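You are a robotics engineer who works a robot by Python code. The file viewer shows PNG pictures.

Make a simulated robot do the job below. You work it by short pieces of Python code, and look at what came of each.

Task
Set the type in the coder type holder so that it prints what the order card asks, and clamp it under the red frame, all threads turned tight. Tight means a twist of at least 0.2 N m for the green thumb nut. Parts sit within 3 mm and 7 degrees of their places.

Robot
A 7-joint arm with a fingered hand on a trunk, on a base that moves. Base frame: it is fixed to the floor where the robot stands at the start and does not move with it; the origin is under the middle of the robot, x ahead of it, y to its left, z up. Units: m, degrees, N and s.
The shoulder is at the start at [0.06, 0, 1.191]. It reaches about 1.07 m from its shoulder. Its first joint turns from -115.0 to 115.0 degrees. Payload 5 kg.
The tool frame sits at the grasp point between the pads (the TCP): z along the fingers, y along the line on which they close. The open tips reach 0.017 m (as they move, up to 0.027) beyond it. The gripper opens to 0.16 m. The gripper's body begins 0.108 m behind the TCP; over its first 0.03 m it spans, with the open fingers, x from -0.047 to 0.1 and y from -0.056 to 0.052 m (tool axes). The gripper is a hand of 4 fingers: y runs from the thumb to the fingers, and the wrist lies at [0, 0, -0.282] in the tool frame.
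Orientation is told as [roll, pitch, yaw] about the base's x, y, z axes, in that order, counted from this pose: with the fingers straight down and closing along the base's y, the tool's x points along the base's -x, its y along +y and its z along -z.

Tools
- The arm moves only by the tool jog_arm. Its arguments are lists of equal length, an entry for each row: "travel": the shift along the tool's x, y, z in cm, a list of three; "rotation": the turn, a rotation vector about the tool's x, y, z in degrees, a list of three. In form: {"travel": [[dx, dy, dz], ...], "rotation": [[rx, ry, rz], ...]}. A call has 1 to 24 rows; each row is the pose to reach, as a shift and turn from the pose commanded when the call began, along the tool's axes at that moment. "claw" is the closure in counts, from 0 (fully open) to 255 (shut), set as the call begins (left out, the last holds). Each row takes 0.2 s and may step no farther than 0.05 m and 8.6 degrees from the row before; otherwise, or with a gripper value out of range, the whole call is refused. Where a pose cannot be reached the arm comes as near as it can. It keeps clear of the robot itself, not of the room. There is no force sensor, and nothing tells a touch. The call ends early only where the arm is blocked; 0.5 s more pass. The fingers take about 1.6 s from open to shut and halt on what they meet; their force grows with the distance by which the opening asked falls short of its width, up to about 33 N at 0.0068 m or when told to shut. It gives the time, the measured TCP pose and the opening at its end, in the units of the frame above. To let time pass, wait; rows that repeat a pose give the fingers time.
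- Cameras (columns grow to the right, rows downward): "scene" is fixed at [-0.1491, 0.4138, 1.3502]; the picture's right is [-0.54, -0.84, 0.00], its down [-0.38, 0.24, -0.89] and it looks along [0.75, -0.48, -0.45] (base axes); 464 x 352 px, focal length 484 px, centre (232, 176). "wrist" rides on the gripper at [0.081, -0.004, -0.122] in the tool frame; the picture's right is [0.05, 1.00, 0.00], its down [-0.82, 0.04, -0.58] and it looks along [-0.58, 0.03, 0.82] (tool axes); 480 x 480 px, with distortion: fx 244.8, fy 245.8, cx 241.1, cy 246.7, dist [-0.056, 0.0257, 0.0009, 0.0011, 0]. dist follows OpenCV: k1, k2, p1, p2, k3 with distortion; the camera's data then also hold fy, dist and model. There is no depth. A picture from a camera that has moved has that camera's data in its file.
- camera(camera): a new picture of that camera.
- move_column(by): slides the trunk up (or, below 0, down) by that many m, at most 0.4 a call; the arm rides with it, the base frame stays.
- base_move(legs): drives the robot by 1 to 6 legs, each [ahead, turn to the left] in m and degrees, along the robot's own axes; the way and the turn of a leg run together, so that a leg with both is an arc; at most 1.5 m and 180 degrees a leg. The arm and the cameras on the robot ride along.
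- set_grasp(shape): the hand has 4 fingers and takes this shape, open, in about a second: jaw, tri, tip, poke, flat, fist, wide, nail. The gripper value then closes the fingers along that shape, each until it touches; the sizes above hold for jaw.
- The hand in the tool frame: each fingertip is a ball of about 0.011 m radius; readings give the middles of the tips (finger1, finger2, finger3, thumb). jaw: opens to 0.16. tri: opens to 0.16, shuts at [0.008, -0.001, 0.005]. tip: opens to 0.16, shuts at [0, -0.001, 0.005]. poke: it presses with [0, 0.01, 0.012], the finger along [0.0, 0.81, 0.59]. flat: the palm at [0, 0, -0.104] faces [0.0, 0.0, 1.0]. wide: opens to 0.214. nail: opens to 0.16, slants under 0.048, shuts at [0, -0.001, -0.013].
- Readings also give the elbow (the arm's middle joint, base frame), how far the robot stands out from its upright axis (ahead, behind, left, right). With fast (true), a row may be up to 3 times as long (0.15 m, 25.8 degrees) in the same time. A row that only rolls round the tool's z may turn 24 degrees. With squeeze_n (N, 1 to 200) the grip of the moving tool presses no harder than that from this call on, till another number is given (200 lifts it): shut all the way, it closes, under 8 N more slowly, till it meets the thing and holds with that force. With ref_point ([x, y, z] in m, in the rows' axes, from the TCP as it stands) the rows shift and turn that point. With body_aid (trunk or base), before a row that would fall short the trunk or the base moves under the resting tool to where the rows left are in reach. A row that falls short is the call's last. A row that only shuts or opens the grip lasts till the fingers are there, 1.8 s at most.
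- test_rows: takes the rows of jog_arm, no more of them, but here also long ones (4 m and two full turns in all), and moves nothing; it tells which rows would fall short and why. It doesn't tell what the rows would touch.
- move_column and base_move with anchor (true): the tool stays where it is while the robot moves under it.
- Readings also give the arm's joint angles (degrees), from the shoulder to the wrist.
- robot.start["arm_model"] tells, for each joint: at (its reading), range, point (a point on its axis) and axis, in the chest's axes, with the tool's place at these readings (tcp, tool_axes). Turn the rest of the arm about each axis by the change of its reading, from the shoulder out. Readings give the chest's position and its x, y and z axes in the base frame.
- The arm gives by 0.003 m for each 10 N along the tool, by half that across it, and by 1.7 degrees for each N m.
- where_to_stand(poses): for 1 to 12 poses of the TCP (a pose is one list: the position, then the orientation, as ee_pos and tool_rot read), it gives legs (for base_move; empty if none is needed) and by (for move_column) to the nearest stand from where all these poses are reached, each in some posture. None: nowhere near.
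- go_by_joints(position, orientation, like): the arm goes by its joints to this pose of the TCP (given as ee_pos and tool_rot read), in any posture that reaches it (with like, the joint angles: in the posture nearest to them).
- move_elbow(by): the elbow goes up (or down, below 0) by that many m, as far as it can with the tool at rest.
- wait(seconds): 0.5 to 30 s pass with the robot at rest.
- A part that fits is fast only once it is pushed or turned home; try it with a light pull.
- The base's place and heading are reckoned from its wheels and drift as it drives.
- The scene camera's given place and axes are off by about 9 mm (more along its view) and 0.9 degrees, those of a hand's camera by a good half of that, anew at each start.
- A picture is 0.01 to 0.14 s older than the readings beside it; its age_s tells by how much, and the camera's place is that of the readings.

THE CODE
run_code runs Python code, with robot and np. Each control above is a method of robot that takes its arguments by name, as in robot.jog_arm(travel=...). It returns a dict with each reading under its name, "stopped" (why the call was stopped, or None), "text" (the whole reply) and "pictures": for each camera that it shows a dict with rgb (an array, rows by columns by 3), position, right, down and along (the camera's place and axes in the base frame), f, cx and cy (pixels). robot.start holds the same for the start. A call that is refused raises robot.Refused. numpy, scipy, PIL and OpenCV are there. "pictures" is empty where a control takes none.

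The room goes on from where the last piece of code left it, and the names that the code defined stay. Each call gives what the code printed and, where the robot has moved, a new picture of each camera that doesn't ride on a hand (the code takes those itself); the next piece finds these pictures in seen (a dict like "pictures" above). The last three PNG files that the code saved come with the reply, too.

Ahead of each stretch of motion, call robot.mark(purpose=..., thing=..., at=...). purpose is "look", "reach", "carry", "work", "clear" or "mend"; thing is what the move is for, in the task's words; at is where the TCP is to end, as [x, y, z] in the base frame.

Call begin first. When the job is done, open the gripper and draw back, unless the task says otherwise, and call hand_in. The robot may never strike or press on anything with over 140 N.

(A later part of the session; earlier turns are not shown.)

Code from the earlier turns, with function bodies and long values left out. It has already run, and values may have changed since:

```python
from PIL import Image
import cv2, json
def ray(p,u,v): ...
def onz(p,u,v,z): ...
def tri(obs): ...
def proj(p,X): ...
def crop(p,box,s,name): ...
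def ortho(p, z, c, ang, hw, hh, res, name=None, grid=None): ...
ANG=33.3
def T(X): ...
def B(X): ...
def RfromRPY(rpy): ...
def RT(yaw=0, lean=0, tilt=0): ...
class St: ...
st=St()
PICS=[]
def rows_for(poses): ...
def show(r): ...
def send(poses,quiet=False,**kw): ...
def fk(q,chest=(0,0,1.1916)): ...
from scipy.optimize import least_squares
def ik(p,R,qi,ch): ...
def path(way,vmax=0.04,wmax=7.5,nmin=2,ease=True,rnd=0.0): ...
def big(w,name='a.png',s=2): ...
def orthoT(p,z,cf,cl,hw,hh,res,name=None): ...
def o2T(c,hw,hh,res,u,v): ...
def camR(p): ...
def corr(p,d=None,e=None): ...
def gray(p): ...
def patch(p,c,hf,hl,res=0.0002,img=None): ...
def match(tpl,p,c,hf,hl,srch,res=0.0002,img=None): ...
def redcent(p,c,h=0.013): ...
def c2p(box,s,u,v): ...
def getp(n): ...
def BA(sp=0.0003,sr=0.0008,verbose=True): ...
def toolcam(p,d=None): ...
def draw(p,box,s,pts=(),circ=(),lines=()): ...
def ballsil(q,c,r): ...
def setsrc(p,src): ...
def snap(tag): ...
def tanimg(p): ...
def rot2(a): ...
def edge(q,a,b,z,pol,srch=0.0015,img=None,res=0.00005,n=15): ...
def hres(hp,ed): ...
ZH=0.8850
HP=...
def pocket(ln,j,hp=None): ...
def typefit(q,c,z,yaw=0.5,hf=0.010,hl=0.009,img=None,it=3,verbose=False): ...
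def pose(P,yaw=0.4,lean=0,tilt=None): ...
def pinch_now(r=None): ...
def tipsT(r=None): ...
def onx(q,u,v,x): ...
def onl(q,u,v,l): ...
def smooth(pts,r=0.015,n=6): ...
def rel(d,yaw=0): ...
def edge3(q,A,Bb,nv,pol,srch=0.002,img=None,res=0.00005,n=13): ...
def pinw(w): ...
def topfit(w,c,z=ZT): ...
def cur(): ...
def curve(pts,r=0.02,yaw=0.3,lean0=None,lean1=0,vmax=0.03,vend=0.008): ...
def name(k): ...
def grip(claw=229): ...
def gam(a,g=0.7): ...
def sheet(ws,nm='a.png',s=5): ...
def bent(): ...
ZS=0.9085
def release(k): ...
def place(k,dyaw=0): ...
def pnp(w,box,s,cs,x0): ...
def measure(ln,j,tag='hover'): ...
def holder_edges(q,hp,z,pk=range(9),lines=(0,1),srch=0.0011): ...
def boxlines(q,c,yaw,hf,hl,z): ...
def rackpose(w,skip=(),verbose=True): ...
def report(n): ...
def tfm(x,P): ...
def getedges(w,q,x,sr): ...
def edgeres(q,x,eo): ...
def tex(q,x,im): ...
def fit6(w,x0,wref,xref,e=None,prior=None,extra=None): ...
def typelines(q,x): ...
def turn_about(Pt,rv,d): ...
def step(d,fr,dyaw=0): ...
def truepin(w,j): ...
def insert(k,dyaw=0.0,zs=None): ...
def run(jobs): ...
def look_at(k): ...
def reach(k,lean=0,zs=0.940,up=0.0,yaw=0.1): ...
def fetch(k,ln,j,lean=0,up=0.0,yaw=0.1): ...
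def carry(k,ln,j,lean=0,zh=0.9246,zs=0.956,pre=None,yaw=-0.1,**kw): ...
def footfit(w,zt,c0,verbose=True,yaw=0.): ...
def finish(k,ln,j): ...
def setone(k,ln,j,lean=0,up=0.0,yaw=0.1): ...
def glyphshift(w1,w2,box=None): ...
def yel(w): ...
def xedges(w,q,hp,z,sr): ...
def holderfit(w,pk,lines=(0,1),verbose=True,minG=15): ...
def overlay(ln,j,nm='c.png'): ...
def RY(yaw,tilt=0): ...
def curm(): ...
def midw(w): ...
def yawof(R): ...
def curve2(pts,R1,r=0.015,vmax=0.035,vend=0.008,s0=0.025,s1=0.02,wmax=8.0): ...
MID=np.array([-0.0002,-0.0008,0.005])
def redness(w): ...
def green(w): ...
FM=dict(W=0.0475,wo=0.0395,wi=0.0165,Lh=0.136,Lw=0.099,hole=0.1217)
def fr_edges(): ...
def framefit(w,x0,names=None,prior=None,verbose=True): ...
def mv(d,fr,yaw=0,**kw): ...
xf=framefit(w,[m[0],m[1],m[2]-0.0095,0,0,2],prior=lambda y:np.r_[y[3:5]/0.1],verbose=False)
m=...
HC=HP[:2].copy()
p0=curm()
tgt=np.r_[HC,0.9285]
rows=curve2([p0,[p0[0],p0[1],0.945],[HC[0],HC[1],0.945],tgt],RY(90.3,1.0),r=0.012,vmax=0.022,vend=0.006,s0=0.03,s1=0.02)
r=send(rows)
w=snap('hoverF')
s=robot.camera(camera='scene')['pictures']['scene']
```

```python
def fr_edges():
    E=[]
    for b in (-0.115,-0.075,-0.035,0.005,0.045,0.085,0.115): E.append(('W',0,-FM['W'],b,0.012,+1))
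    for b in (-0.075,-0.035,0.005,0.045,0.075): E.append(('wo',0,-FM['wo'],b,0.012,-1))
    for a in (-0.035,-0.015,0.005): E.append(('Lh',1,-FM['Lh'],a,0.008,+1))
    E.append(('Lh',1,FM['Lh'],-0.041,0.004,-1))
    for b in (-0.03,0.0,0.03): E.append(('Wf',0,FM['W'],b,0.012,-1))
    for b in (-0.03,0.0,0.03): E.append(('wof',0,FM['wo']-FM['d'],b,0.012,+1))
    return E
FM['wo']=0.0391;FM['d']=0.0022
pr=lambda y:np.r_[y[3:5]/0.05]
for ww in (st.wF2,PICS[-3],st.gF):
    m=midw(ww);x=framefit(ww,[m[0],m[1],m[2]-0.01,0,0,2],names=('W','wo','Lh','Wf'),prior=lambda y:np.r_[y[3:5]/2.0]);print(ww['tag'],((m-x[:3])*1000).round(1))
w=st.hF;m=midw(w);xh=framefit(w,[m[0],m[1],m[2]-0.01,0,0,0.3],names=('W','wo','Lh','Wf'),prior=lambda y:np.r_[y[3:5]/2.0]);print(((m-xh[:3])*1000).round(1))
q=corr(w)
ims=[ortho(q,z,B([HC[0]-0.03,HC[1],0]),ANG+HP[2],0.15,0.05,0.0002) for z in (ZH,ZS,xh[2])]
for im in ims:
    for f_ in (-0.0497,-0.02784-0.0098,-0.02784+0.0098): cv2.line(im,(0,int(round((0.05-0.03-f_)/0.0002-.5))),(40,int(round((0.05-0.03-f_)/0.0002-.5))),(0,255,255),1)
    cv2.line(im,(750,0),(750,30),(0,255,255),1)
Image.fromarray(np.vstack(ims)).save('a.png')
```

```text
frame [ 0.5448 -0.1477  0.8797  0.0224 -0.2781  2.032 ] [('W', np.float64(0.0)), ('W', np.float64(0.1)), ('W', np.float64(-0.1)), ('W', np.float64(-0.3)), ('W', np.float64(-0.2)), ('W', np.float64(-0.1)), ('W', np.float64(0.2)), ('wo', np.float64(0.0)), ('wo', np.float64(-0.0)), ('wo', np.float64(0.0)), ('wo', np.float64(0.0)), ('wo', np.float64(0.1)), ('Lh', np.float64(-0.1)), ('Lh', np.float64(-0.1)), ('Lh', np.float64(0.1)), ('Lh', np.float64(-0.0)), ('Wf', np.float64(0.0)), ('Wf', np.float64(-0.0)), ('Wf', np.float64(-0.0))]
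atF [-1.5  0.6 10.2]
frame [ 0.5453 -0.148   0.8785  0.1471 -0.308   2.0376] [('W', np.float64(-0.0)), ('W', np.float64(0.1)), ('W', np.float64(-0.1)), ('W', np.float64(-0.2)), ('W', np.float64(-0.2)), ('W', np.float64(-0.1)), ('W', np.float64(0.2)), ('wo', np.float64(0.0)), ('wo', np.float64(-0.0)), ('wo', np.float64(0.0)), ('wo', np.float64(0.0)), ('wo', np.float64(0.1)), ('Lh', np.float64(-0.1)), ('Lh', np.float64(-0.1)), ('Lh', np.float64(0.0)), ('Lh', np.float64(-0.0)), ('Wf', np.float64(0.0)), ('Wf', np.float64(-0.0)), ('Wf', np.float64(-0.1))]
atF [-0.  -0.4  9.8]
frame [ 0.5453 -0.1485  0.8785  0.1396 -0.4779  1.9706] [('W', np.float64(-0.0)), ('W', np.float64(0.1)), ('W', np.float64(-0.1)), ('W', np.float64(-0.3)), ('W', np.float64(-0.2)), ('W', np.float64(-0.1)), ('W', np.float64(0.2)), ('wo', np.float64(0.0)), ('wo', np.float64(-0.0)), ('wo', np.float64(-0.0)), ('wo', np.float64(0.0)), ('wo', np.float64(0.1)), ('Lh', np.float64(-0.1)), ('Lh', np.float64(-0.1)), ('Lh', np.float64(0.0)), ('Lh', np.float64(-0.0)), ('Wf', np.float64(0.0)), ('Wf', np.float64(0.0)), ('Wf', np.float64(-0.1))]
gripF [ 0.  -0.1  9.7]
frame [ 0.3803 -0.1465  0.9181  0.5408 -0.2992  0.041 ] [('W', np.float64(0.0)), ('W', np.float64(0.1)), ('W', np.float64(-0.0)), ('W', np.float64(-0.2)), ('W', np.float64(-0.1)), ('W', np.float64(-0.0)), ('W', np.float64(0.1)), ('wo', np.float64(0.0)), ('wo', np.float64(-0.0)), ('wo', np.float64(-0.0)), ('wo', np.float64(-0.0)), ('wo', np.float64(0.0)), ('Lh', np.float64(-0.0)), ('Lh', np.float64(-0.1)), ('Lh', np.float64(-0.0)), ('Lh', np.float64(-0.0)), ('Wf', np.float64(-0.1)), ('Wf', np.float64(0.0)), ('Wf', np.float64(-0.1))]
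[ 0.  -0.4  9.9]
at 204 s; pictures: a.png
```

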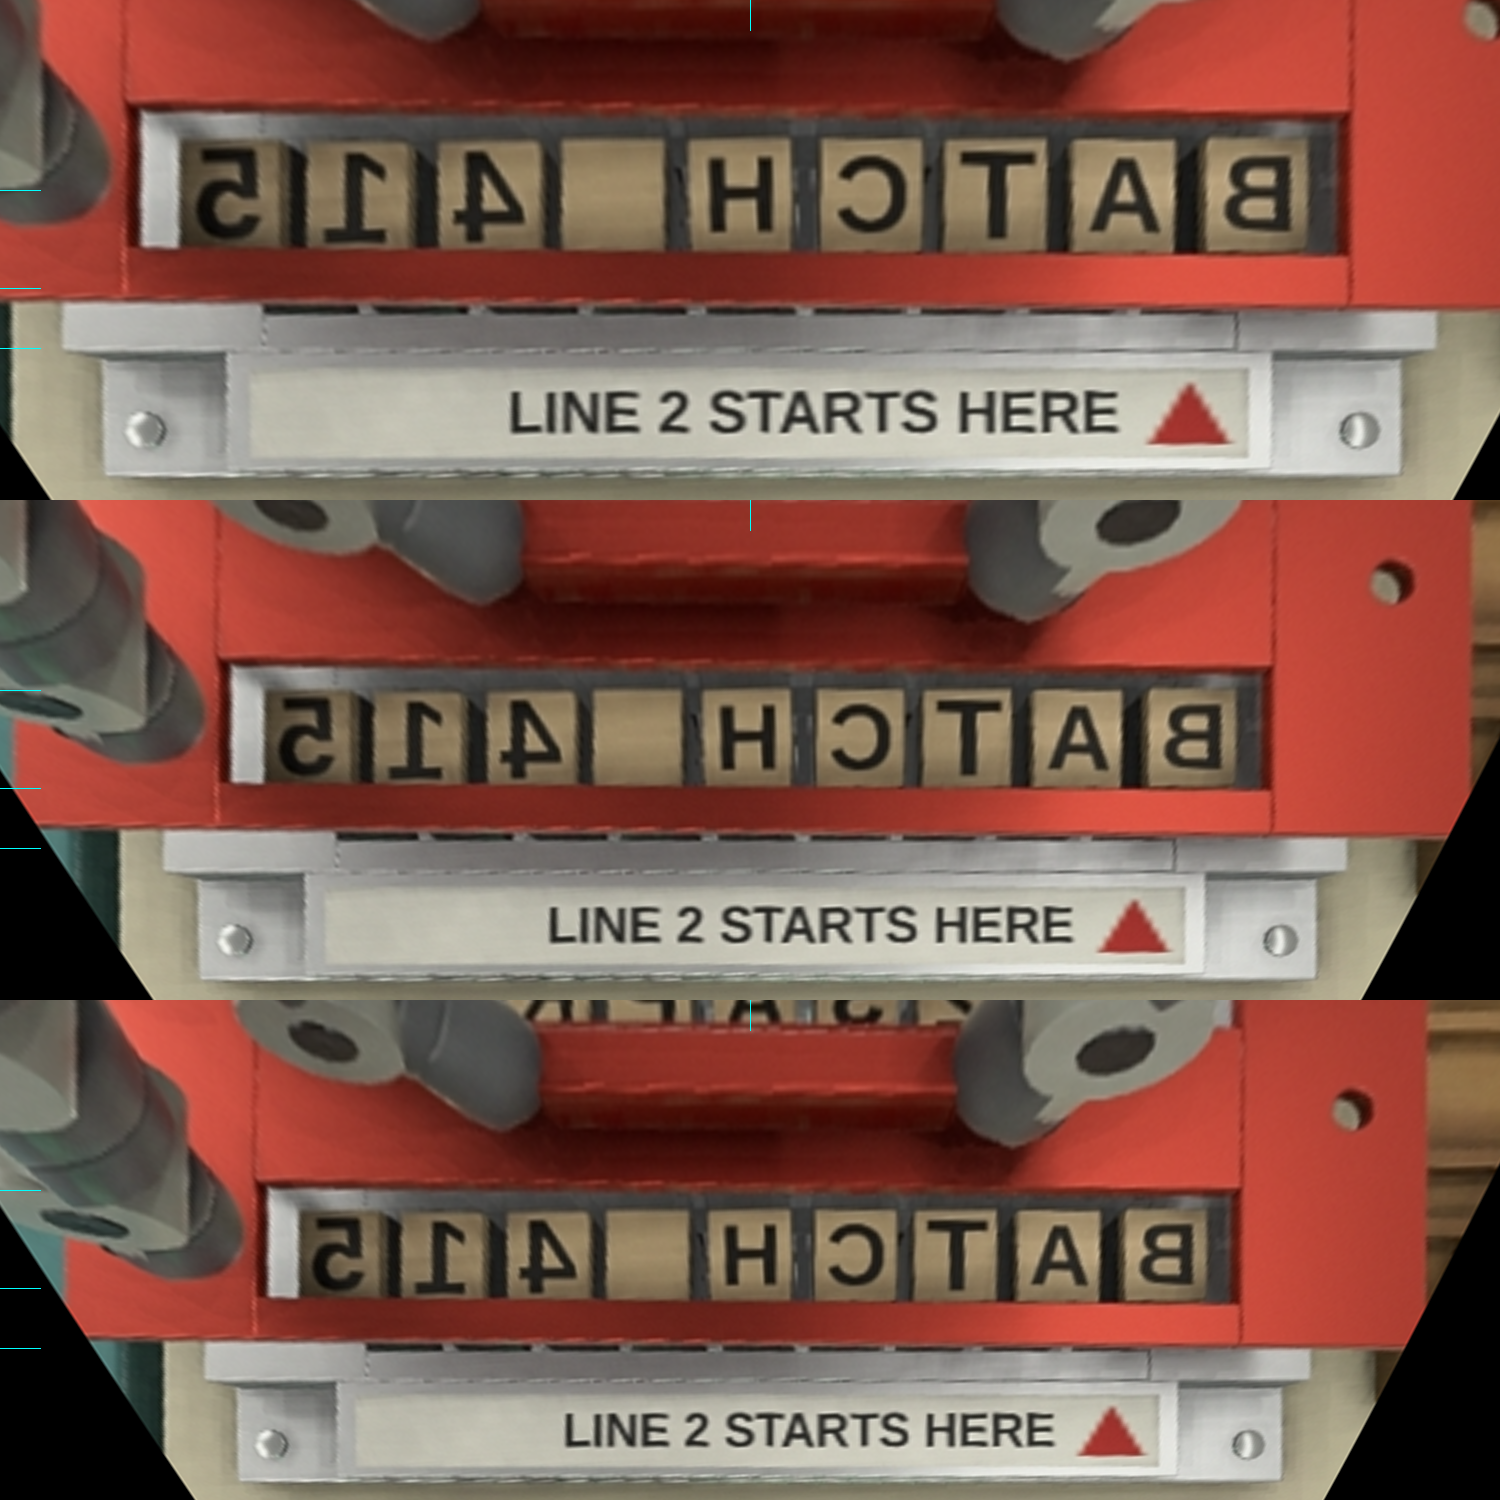

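```python
def holderfit2(w):
    q=corr(w);x=np.r_[HP[:3],ZH]
    E=[(0,-0.0497,(0.108,0.122),1,'g'),(0,-0.0497,(-0.122,-0.108),1,'g'),(0,-0.0715,(0.05,0.09),1,'y'),(0,-0.0715,(-0.04,0.04),1,'y'),(0,-0.05355,(0.05,0.09),-1,'y'),(0,-0.05355,(-0.04,0.04),-1,'y'),
       (1,0.1372,(-0.048,-0.043),1,'y'),(1,-0.1372,(-0.048,-0.043),-1,'y'),(1,0.0995,(-0.069,-0.056),-1,'y'),(1,-0.0995,(-0.069,-0.056),1,'y')]
    for sr in (0.003,0.001):
        O=[];Rm=rot2(x[2])
        for ax,c,sp,pol,ch in E:
            A,Bb=[np.r_[x[:2]+Rm@([c,s_] if ax==0 else [s_,c]),x[3]] for s_ in sp];nv=np.r_[Rm[:,ax],0]
            s,g=edge3(q,A,Bb,nv,pol,sr,yel(w) if ch=='y' else gray(w));O.append((ax,c,((A+Bb)/2+s*nv)[:2],g,s))
        o=T(q['position']);z0=x[3]
        f=lambda y:np.r_[[((rot2(y[2]).T@(o[:2]+(P-o[:2])*(o[2]-y[3])/(o[2]-z0)-y[:2]))[ax]-c)/0.0002 for ax,c,P,g,s in O if g>2.5],(y[2]-HP[2])/0.3,(y[3]-ZH)/0.001]
        x=least_squares(f,x,loss='soft_l1',x_scale=[1e-3,1e-3,1,1e-3]).x
    print('holder',x.round(4),[(round(s*1000,1),round(g)) for _,_,_,g,s in O]);return x
def fmeasure(tag):
    w=snap(tag);m=midw(w);xh=framefit(w,[m[0],m[1],m[2]-0.01,0,0,0.3],names=('W','wo','Lh','Wf'),prior=lambda y:np.r_[y[3:5]/2.0],verbose=False);h=holderfit2(w)
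    print('frame',xh.round(4),'in hand',((m-xh[:3])*1000).round(1),'holder-frame mm',((h[:2]-xh[:2])*1000).round(2),'yaw',round(h[2]-xh[5],2),'top above holder',round((xh[2]-h[3])*1000,1),w['tips'][[0,2],1:].tolist())
    st.fm=(w,xh,h);return w,xh,h
holderfit2(st.hF)
c=xh[:3]
r=send([turn_about(c,[-0.3,0,0.3],[0.0004,0.0002,-0.002]),turn_about(c,[-0.3,0,0.3],[0.0004,0.0002,-0.0045])])
w,xh,h=fmeasure('hF2')
def fviews(w,xh,h):
    q=corr(w);Image.fromarray(np.vstack([ortho(q,z,B([h[0]-0.02,h[1],0]),ANG+h[2],0.14,0.035,0.0002) for z in (h[3]+0.0235,xh[2])])).save('a.png')
fviews(w,xh,h)
```

```text
holder [ 0.3811 -0.1459  0.2403  0.8854] [(np.float64(-0.4), 89), (np.float64(-0.2), 75), (np.float64(0.1), 7), (np.float64(0.1), 7), (np.float64(0.0), 5), (np.float64(0.1), 5), (np.float64(-0.1), 8), (np.float64(-0.1), 11), (np.float64(0.1), 5), (np.float64(-0.0), 6)]
t 204.4 T [ 0.3815 -0.1451  0.9288] cmd [ 0.3816 -0.1451  0.929 ] rot [0.6, -0.2, 33.9] w 0.0732 stop None
holder [ 0.3815 -0.146   0.1747  0.8855] [(np.float64(-0.6), 128), (np.float64(-0.3), 101), (np.float64(0.0), 8), (np.float64(0.1), 9), (np.float64(-0.1), 6), (np.float64(0.1), 7), (np.float64(-0.2), 10), (np.float64(0.1), 12), (np.float64(0.0), 6), (np.float64(-0.2), 10)]
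frame [ 0.3817 -0.1455  0.9139  0.0462 -0.3755  0.4475] in hand [ 0.  -0.3  9.9] holder-frame mm [-0.22 -0.53] yaw -0.27 top above holder 28.4 [[0.1014, 0.0015], [0.1068, -0.0011]]
at 204 s; pictures: scene, a.png
```

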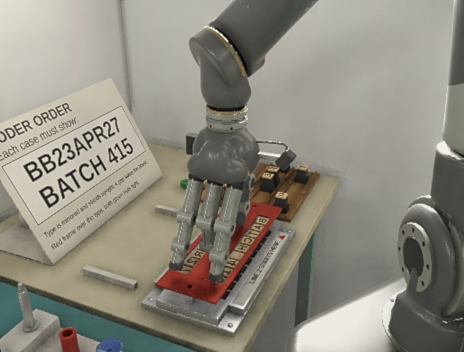

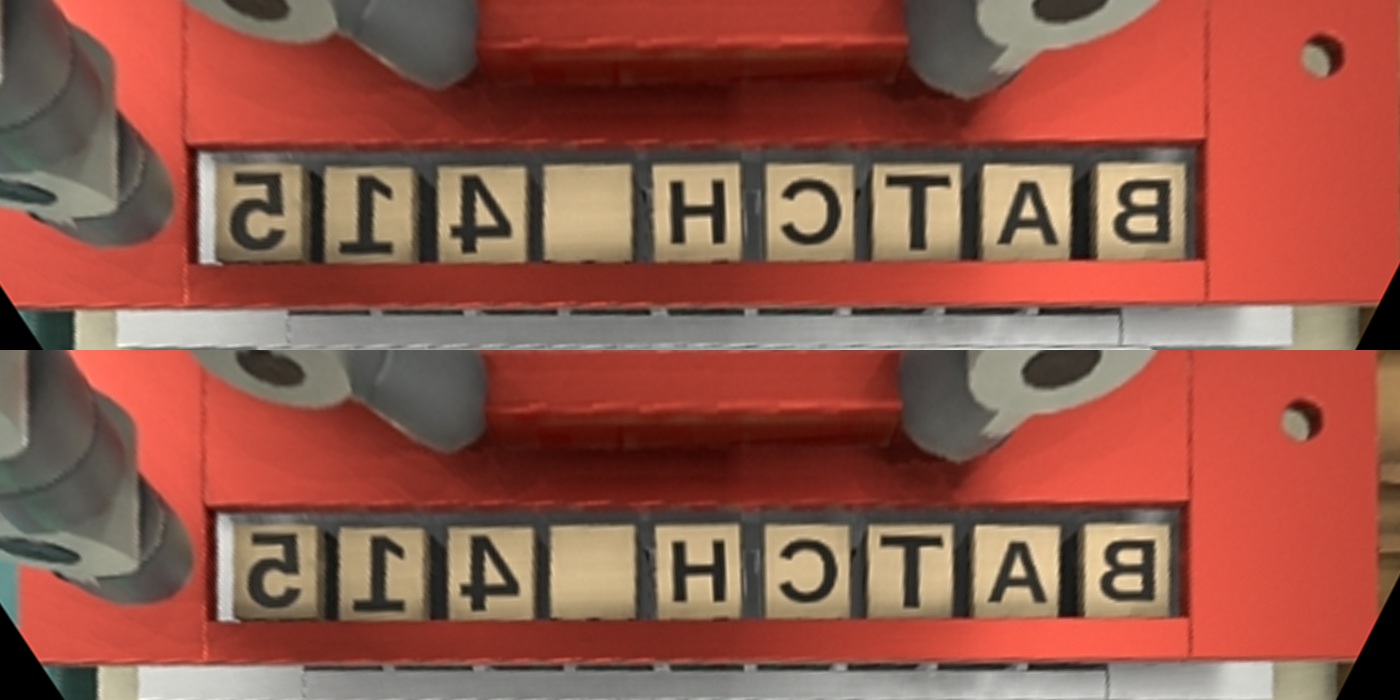

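```python
c=xh[:3]
r=send([turn_about(c,[0,0,-0.15],[-0.0005,-0.0004,z_]) for z_ in (-0.001,-0.0035,-0.006)])
w,xh,h=fmeasure('hF3');fviews(w,xh,h);big(w,'b.png',2)
```

```text
t 205.3 T [ 0.3814 -0.1467  0.9222] cmd [ 0.3811 -0.1455  0.923 ] rot [0.6, -0.2, 34.1] w 0.0732 stop None
holder [ 0.3824 -0.1471  0.3079  0.8854] [(np.float64(-0.7), 80), (np.float64(-0.1), 60), (np.float64(-0.0), 9), (np.float64(0.1), 8), (np.float64(0.0), 6), (np.float64(0.0), 6), (np.float64(-0.2), 7), (np.float64(-0.0), 11), (np.float64(0.2), 5), (np.float64(-0.1), 6)]
frame [ 0.3816 -0.1472  0.9073  0.098  -0.2748  0.6413] in hand [-0.  -0.2  9.9] holder-frame mm [0.8 0.1] yaw -0.33 top above holder 21.9 [[0.1014, 0.0015], [0.1068, -0.0011]]
at 205 s; pictures: scene, a.png, b.png
```

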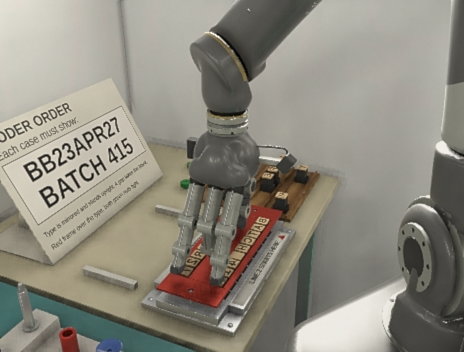

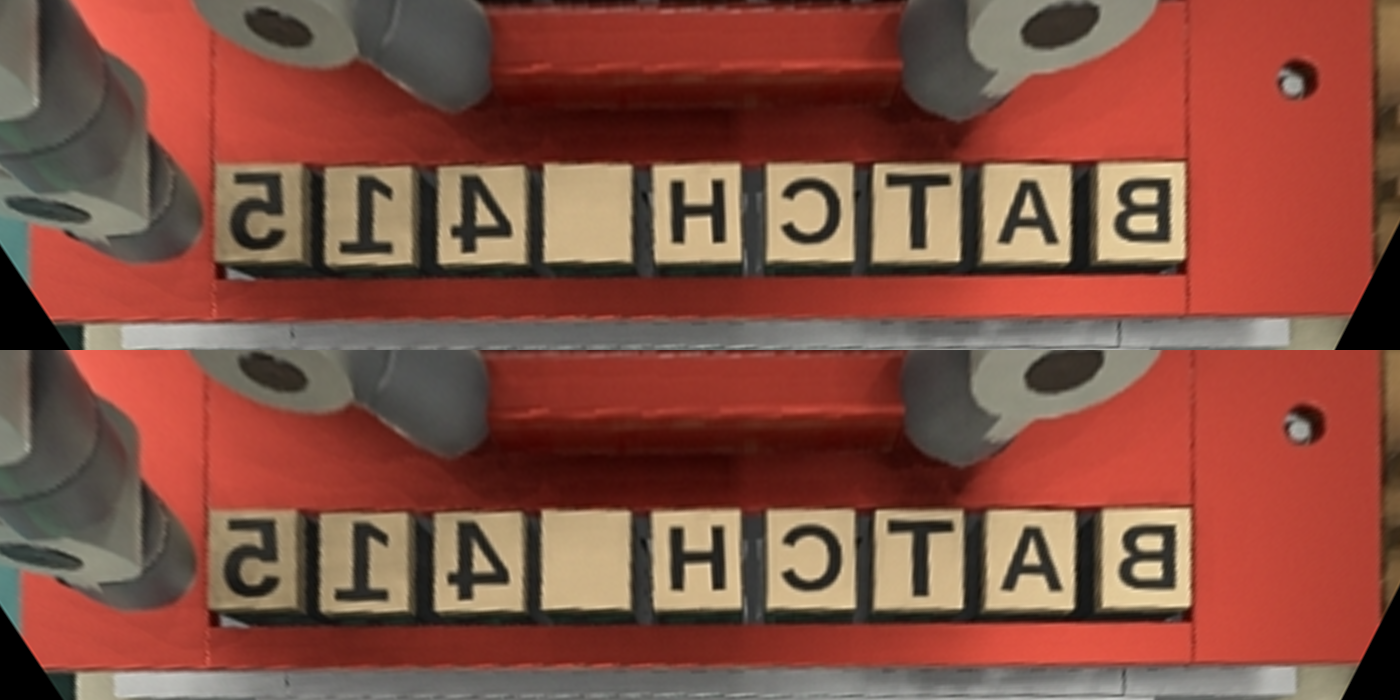

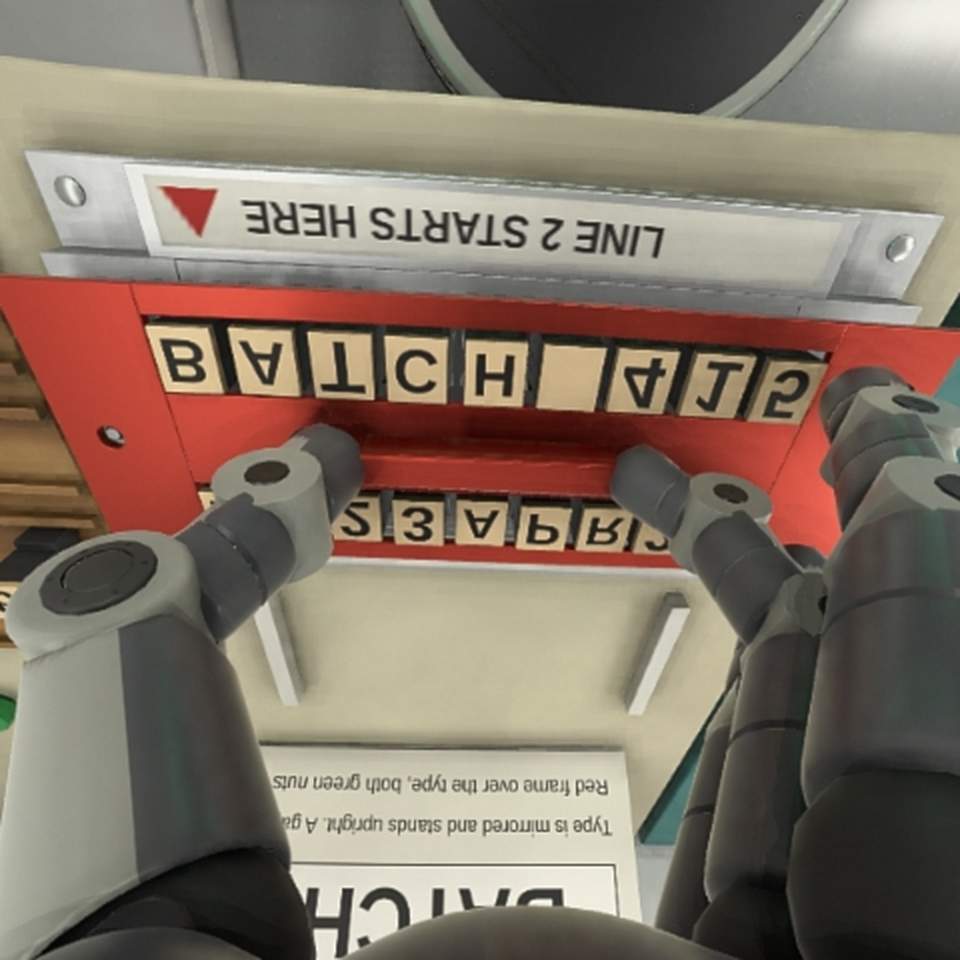

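```python
c=xh[:3]
r=send([turn_about(c,[0,0,-0.3],[0.0005,0.0,z_]) for z_ in (0.0,-0.002,-0.005)])
w,xh,h=fmeasure('hF4');big(w,'b.png',2)
s=robot.camera(camera='scene')['pictures']['scene'];crop(s,(140,235,260,335),9,'a.png')
```

```text
t 206.3 T [ 0.3814 -0.1452  0.9161] cmd [ 0.3816 -0.1455  0.918 ] rot [0.7, -0.2, 33.5] w 0.0732 stop None
holder [ 0.3814 -0.1457  0.1526  0.8837] [(np.float64(-0.4), 74), (np.float64(-0.2), 54), (np.float64(0.0), 8), (np.float64(0.0), 8), (np.float64(0.0), 6), (np.float64(0.0), 5), (np.float64(-0.1), 8), (np.float64(0.1), 9), (np.float64(0.1), 5), (np.float64(-0.1), 6)]
frame [ 0.3815 -0.1458  0.9012  0.2793  0.0933  0.1336] in hand [ 0.2 -0.1  9.9] holder-frame mm [-0.1   0.13] yaw 0.02 top above holder 17.5 [[0.1014, 0.0015], [0.1068, -0.0011]]
at 206 s; pictures: scene, b.png, a.png
```

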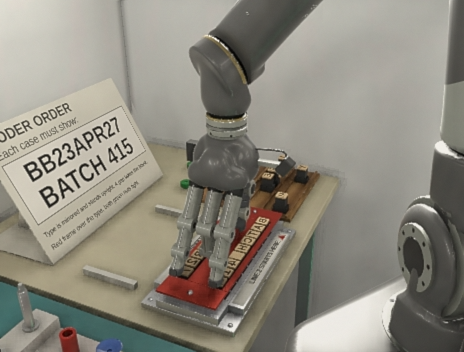

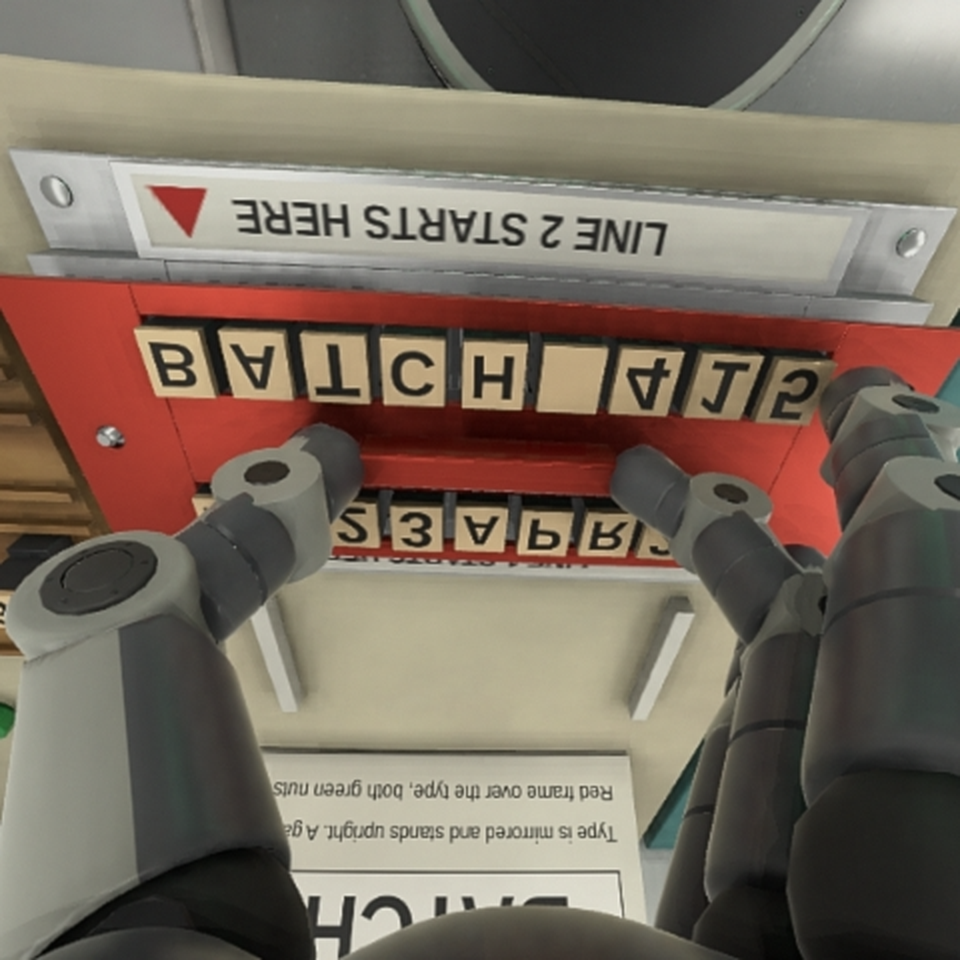

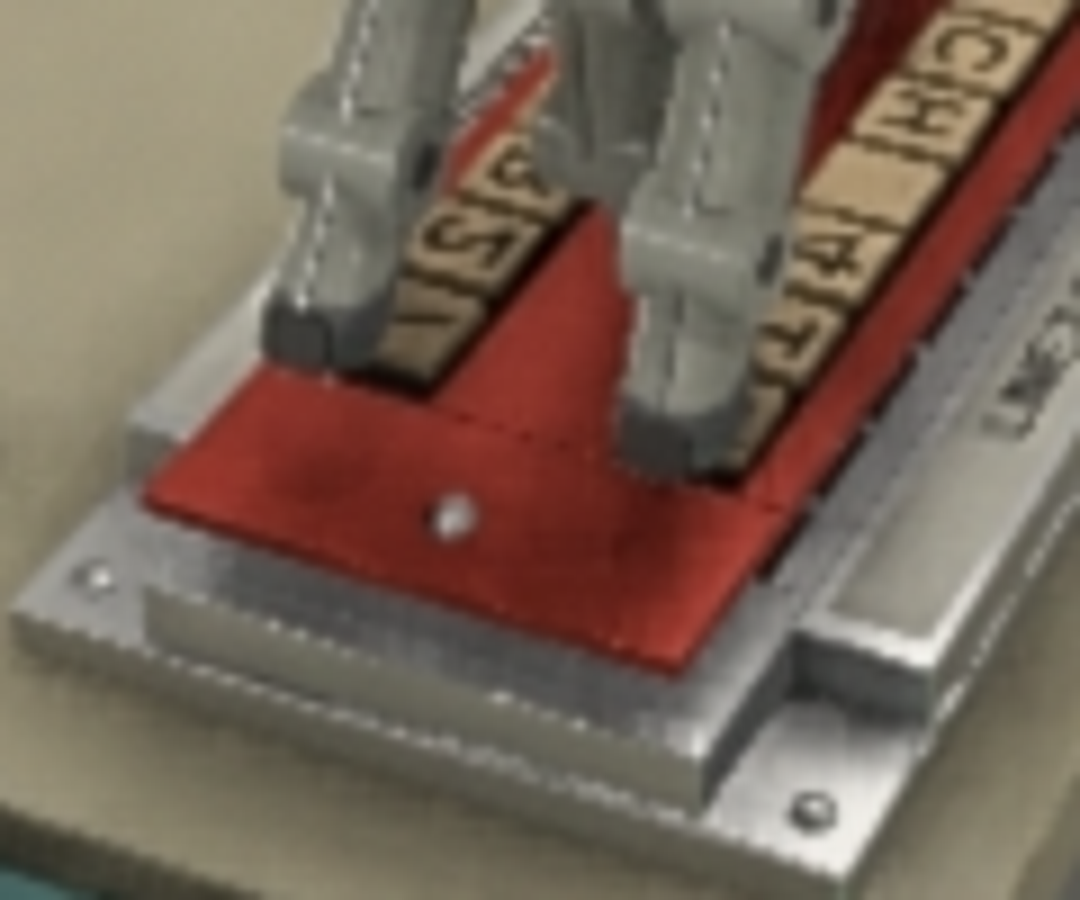

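```python
r=send([rel([0,0,z_]) for z_ in (-0.003,-0.006,-0.009)])
w,xh,h=fmeasure('hF5');big(w,'b.png',2)
s=robot.camera(camera='scene')['pictures']['scene'];crop(s,(140,235,260,335),9,'a.png')
```

```text
t 207.2 T [ 0.3811 -0.1447  0.9084] cmd [ 0.3816 -0.1455  0.909 ] rot [1.0, 0.0, 33.6] w 0.0732 stop None
holder [ 0.3812 -0.1456  0.2994  0.8852] [(np.float64(-0.6), 81), (np.float64(-0.2), 73), (np.float64(-0.0), 9), (np.float64(0.1), 9), (np.float64(0.0), 7), (np.float64(0.1), 7), (np.float64(-0.1), 5), (np.float64(0.6), 2), (np.float64(0.0), 6), (np.float64(-0.0), 7)]
frame [ 0.3813 -0.1452  0.8936  0.5758 -0.1464  0.2264] in hand [ 0.1 -0.2  9.8] holder-frame mm [-0.03 -0.4 ] yaw 0.07 top above holder 8.4 [[0.1041, 0.0009], [0.1068, -0.0011]]
at 207 s; pictures: scene, b.png, a.png
```

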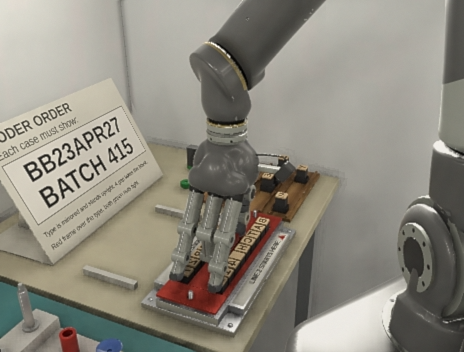

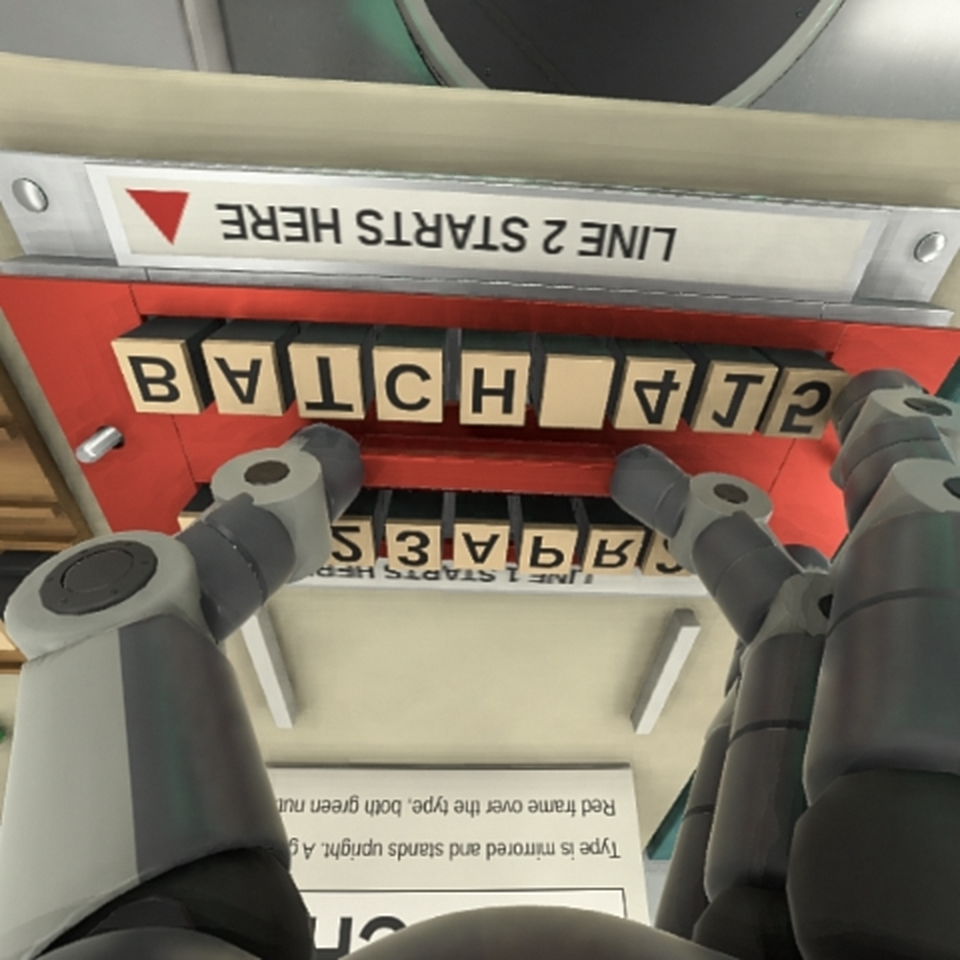

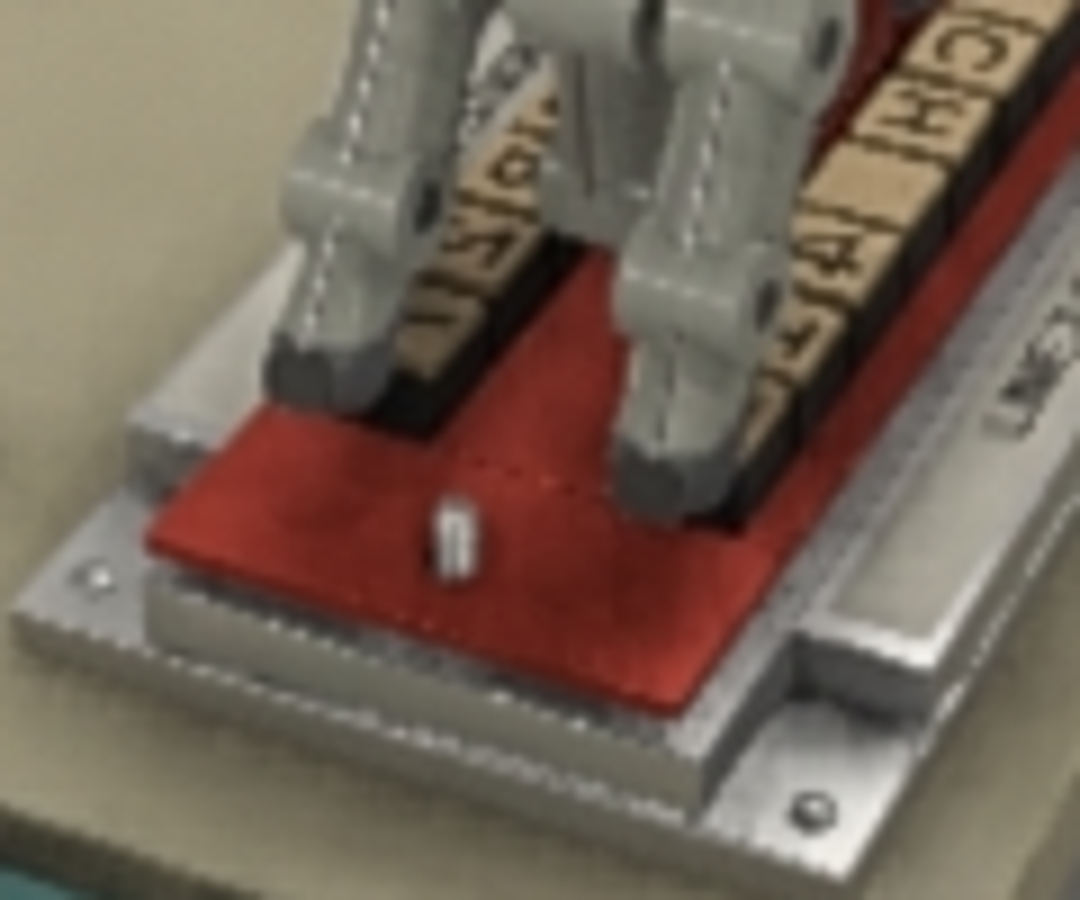

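```python
r=send([rel([0,0,z_]) for z_ in (-0.002,-0.0035)])
robot.mark(purpose='clear',thing='red frame',at=(st.p+[0,0,0.045]).tolist())
r=send([(st.p,st.R)],claw=112)
w,xh,h=fmeasure('relF');big(w,'b.png',3)
s=robot.camera(camera='scene')['pictures']['scene'];crop(s,(140,235,260,335),9,'a.png')
```

```text
t 207.8 T [ 0.3819 -0.1446  0.9063] cmd [ 0.3816 -0.1455  0.9055] rot [0.9, -0.1, 33.6] w 0.0732 stop None
t 209.3 T [ 0.3819 -0.1441  0.9067] cmd [ 0.3816 -0.1455  0.9055] rot [0.5, -0.3, 33.6] w 0.0916 stop None
holder [ 0.3816 -0.145   0.2962  0.8865] [(np.float64(-0.5), 95), (np.float64(-0.2), 94), (np.float64(-0.0), 10), (np.float64(0.1), 9), (np.float64(0.1), 7), (np.float64(-0.0), 7), (np.float64(1.0), 1), (np.float64(0.4), 0), (np.float64(0.0), 7), (np.float64(-0.2), 7)]
frame [ 0.382  -0.145   0.8925  0.2157 -0.4579  0.3704] in hand [0.2 0.1 9.2] holder-frame mm [-0.35  0.04] yaw -0.07 top above holder 6.0 [[0.124, -0.0143], [0.1205, -0.0111]]
at 209 s; pictures: scene, b.png, a.png
```

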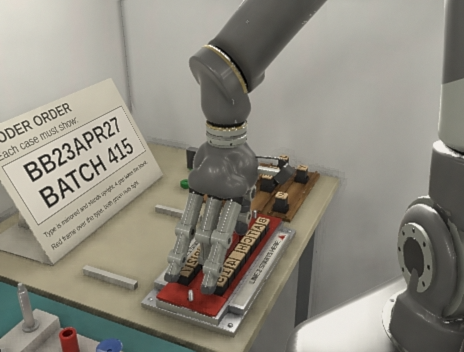

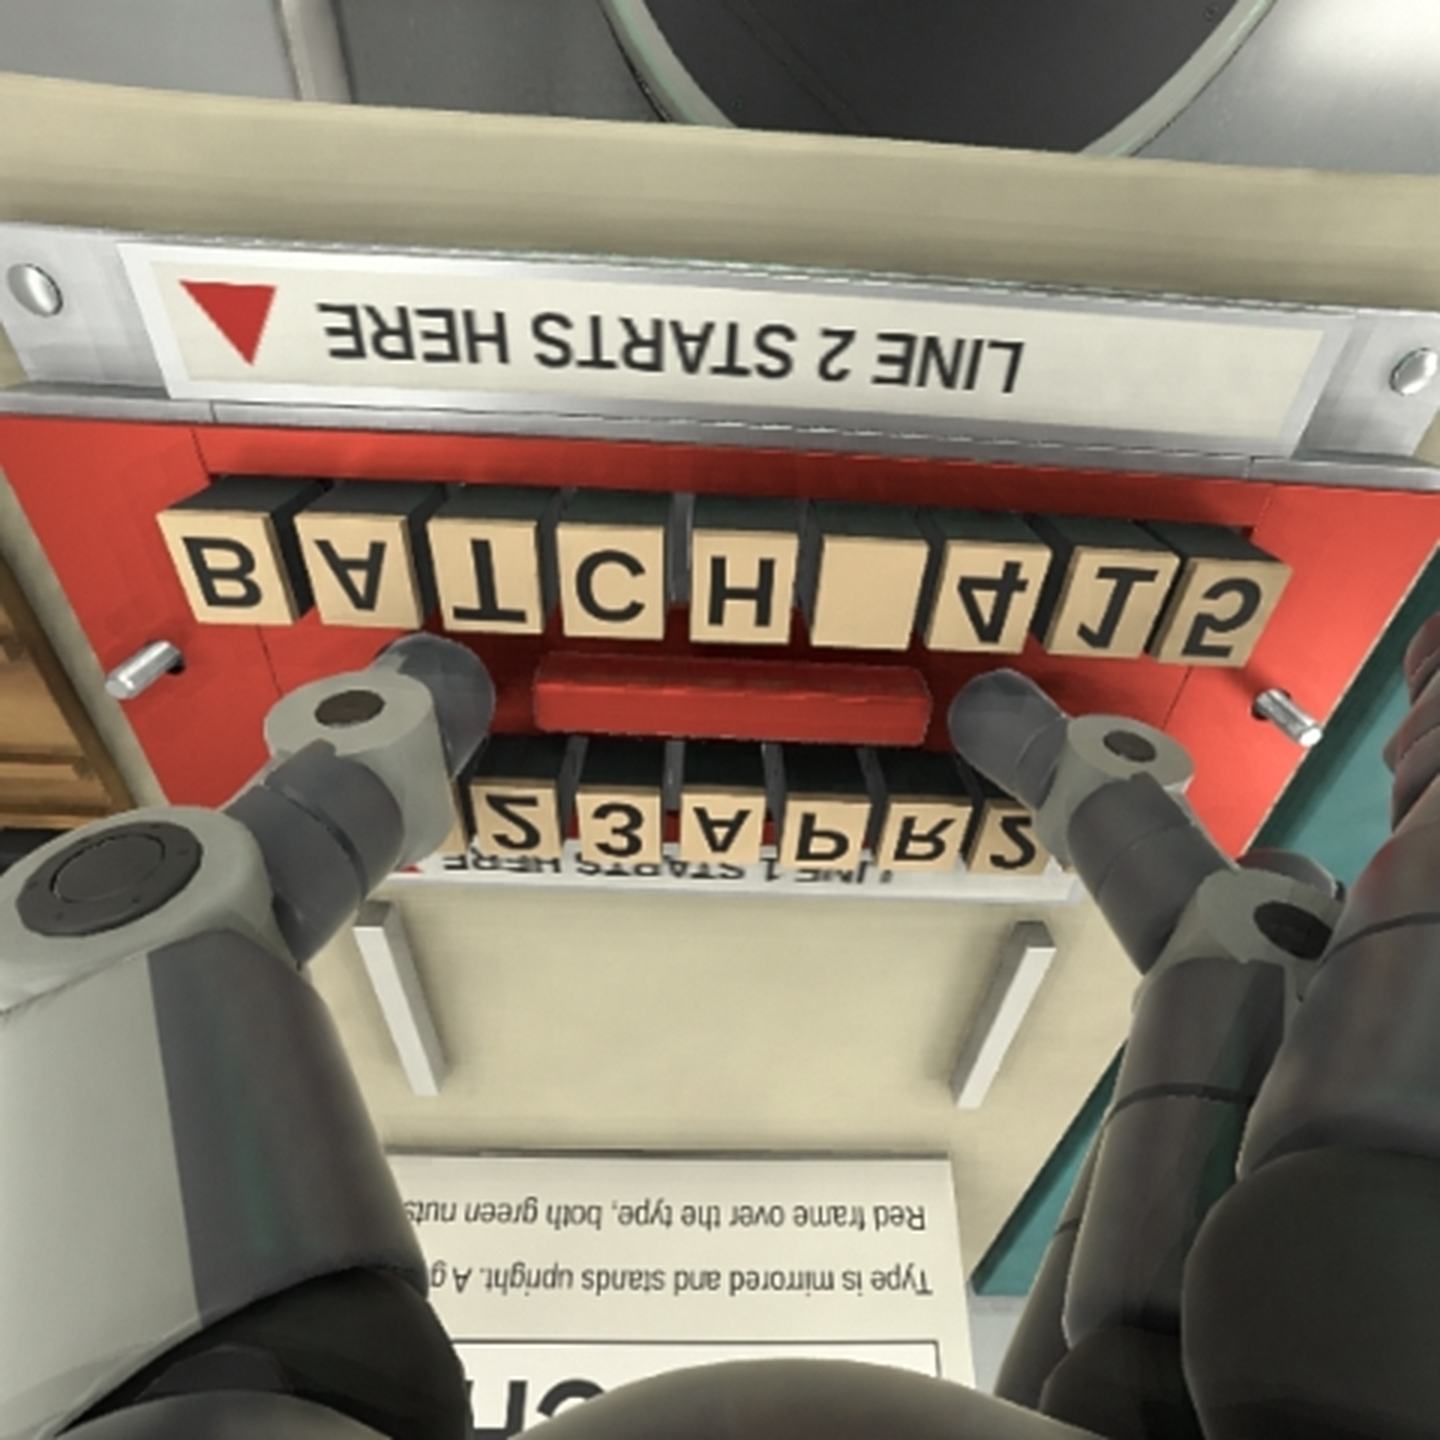

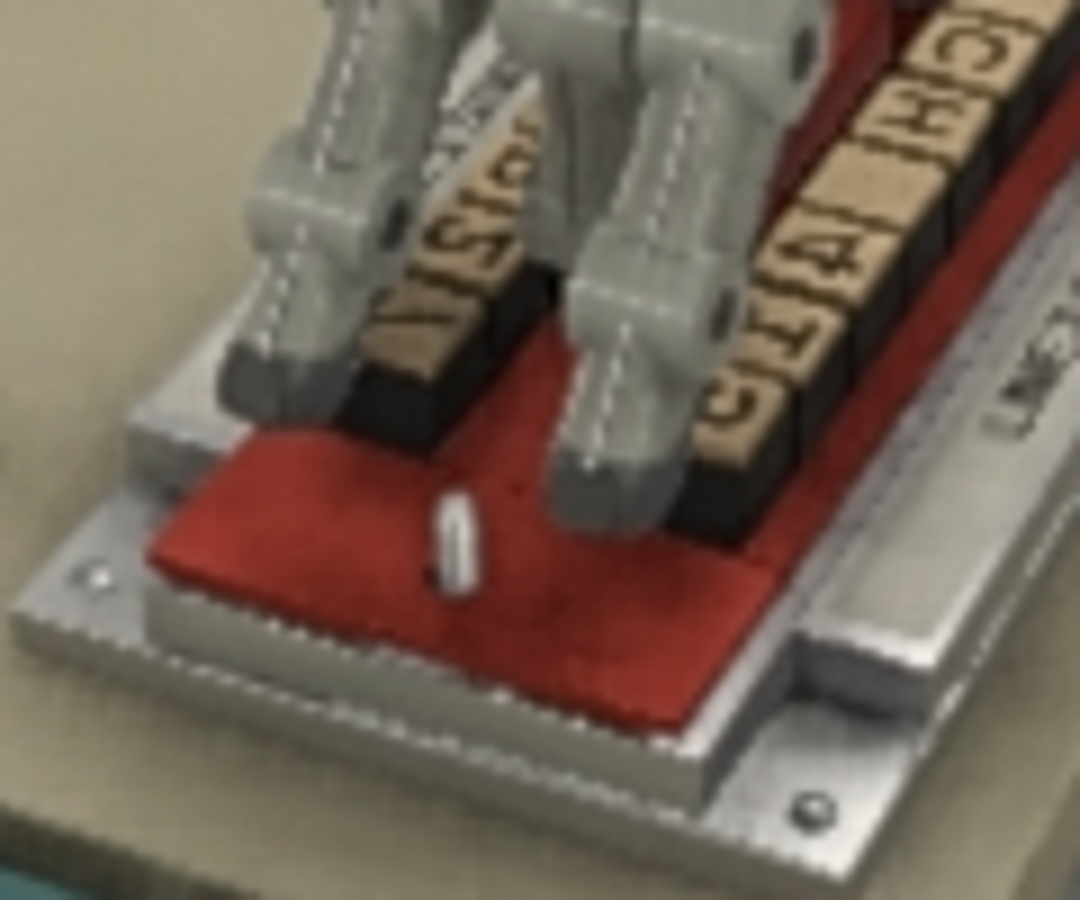

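```python
q=corr(w);Image.fromarray(ortho(q,h[3]+0.0235,B([h[0],h[1],0]),ANG+h[2],0.14,0.05,0.0002)).save('a.png')
def greenness(w): a=w['rgb'].astype(np.float32);return a[...,1]-0.5*(a[...,0]+a[...,2])
from scipy import ndimage
NV=[]
for i,p in enumerate(PICS):
    g=greenness(p);lab,n=ndimage.label(g>22)
    for k in range(1,n+1):
        m_=lab==k
        if m_.sum()>250 and p['rgb'][m_][:,2].mean()<90 and p['rgb'][m_][:,0].mean()<80:
            v,u=ndimage.center_of_mass(m_);X=T(onz(corr(p),u,v,0.874))
            if X[0]>0.54 and X[1]<-0.3: NV.append((i,u,v,int(m_.sum())));print(i,p['tag'],round(u),round(v),m_.sum(),X)
```

```text
3 over1 374 317 268 [ 0.6135 -0.4487  0.874 ]
4 overB 423 224 708 [ 0.5813 -0.362   0.874 ]
5 overB2 423 224 678 [ 0.5811 -0.3619  0.874 ]
6 preB 427 232 763 [ 0.5799 -0.3617  0.874 ]
7 atB 438 249 506 [ 0.5749 -0.361   0.874 ]
13 at(1, 2) 425 158 1577 [ 0.5807 -0.362   0.874 ]
13 at(1, 2) 411 264 795 [ 0.6129 -0.4482  0.874 ]
14 grip 424 158 1600 [ 0.5811 -0.3621  0.874 ]
14 grip 411 263 747 [ 0.6137 -0.4476  0.874 ]
18 at(1, 4) 471 21 652 [ 0.5706 -0.3694  0.874 ]
18 at(1, 4) 456 184 1285 [ 0.6117 -0.4478  0.874 ]
27 at(0, 2) 348 151 1626 [ 0.5808 -0.3626  0.874 ]
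27 at(0, 2) 359 258 484 [ 0.6162 -0.4452  0.874 ]
35 at(0, 3) 367 87 2288 [ 0.5809 -0.3626  0.874 ]
35 at(0, 3) 369 226 1063 [ 0.6127 -0.449   0.874 ]
36 at(0, 3) 367 87 2243 [ 0.5809 -0.3626  0.874 ]
36 at(0, 3) 369 226 1032 [ 0.6127 -0.449   0.874 ]
37 at(0, 3) 364 89 2273 [ 0.5809 -0.3616  0.874 ]
37 at(0, 3) 366 228 1045 [ 0.613  -0.4481  0.874 ]
42 at(1, 3) 455 96 2300 [ 0.5798 -0.3622  0.874 ]
42 at(1, 3) 432 230 1066 [ 0.6128 -0.4484  0.874 ]
52 at(2, 1) 461 211 962 [ 0.5757 -0.3625  0.874 ]
68 at(0, 4) 387 18 2073 [ 0.5807 -0.3674  0.874 ]
68 at(0, 4) 384 185 1367 [ 0.6124 -0.4482  0.874 ]
73 at(0, 0) 328 317 494 [ 0.6123 -0.4478  0.874 ]
78 at(0, 5) 420 103 2601 [ 0.6132 -0.4475  0.874 ]
79 at(0, 5) 418 104 2587 [ 0.6142 -0.4492  0.874 ]
94 at(0, 1) 331 201 1218 [ 0.5803 -0.3611  0.874 ]
95 at(0, 1) 331 201 1200 [ 0.5804 -0.3611  0.874 ]
100 at(1, 1) 403 204 1241 [ 0.5791 -0.3617  0.874 ]
at 209 s; pictures: a.png
```

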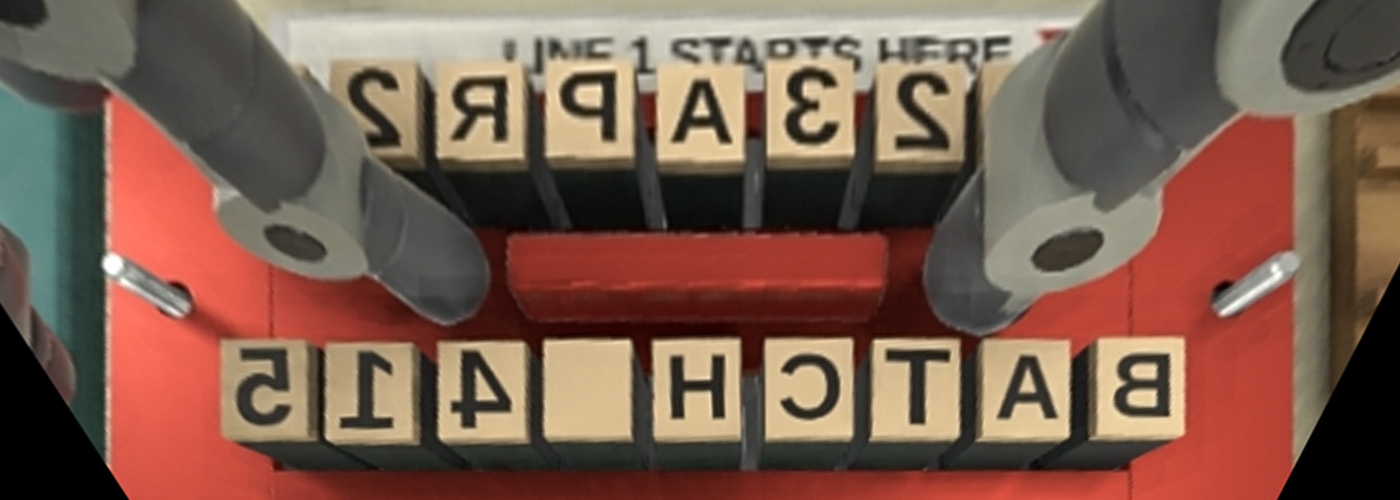

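```python
ims=[]
for i,u,v in [(35,367,87),(78,420,103),(94,331,201),(13,425,158)]:
    ims.append(gam(draw(PICS[i],(u-38,v-38,u+38,v+38),8),0.7))
Image.fromarray(np.vstack([np.hstack(ims[:2]),np.hstack(ims[2:])])).save('a.png')
ims=[draw(w,(25,200,75,245),12),draw(w,(405,220,455,265),12),draw(PICS[104],(170,150,220,195),12),draw(PICS[78+5],(275,115,325,160),12)]
Image.fromarray(np.vstack([np.hstack(ims[:2]),np.hstack(ims[2:])])).save('b.png')
```

```text
at 209 s; pictures: a.png, b.png
```

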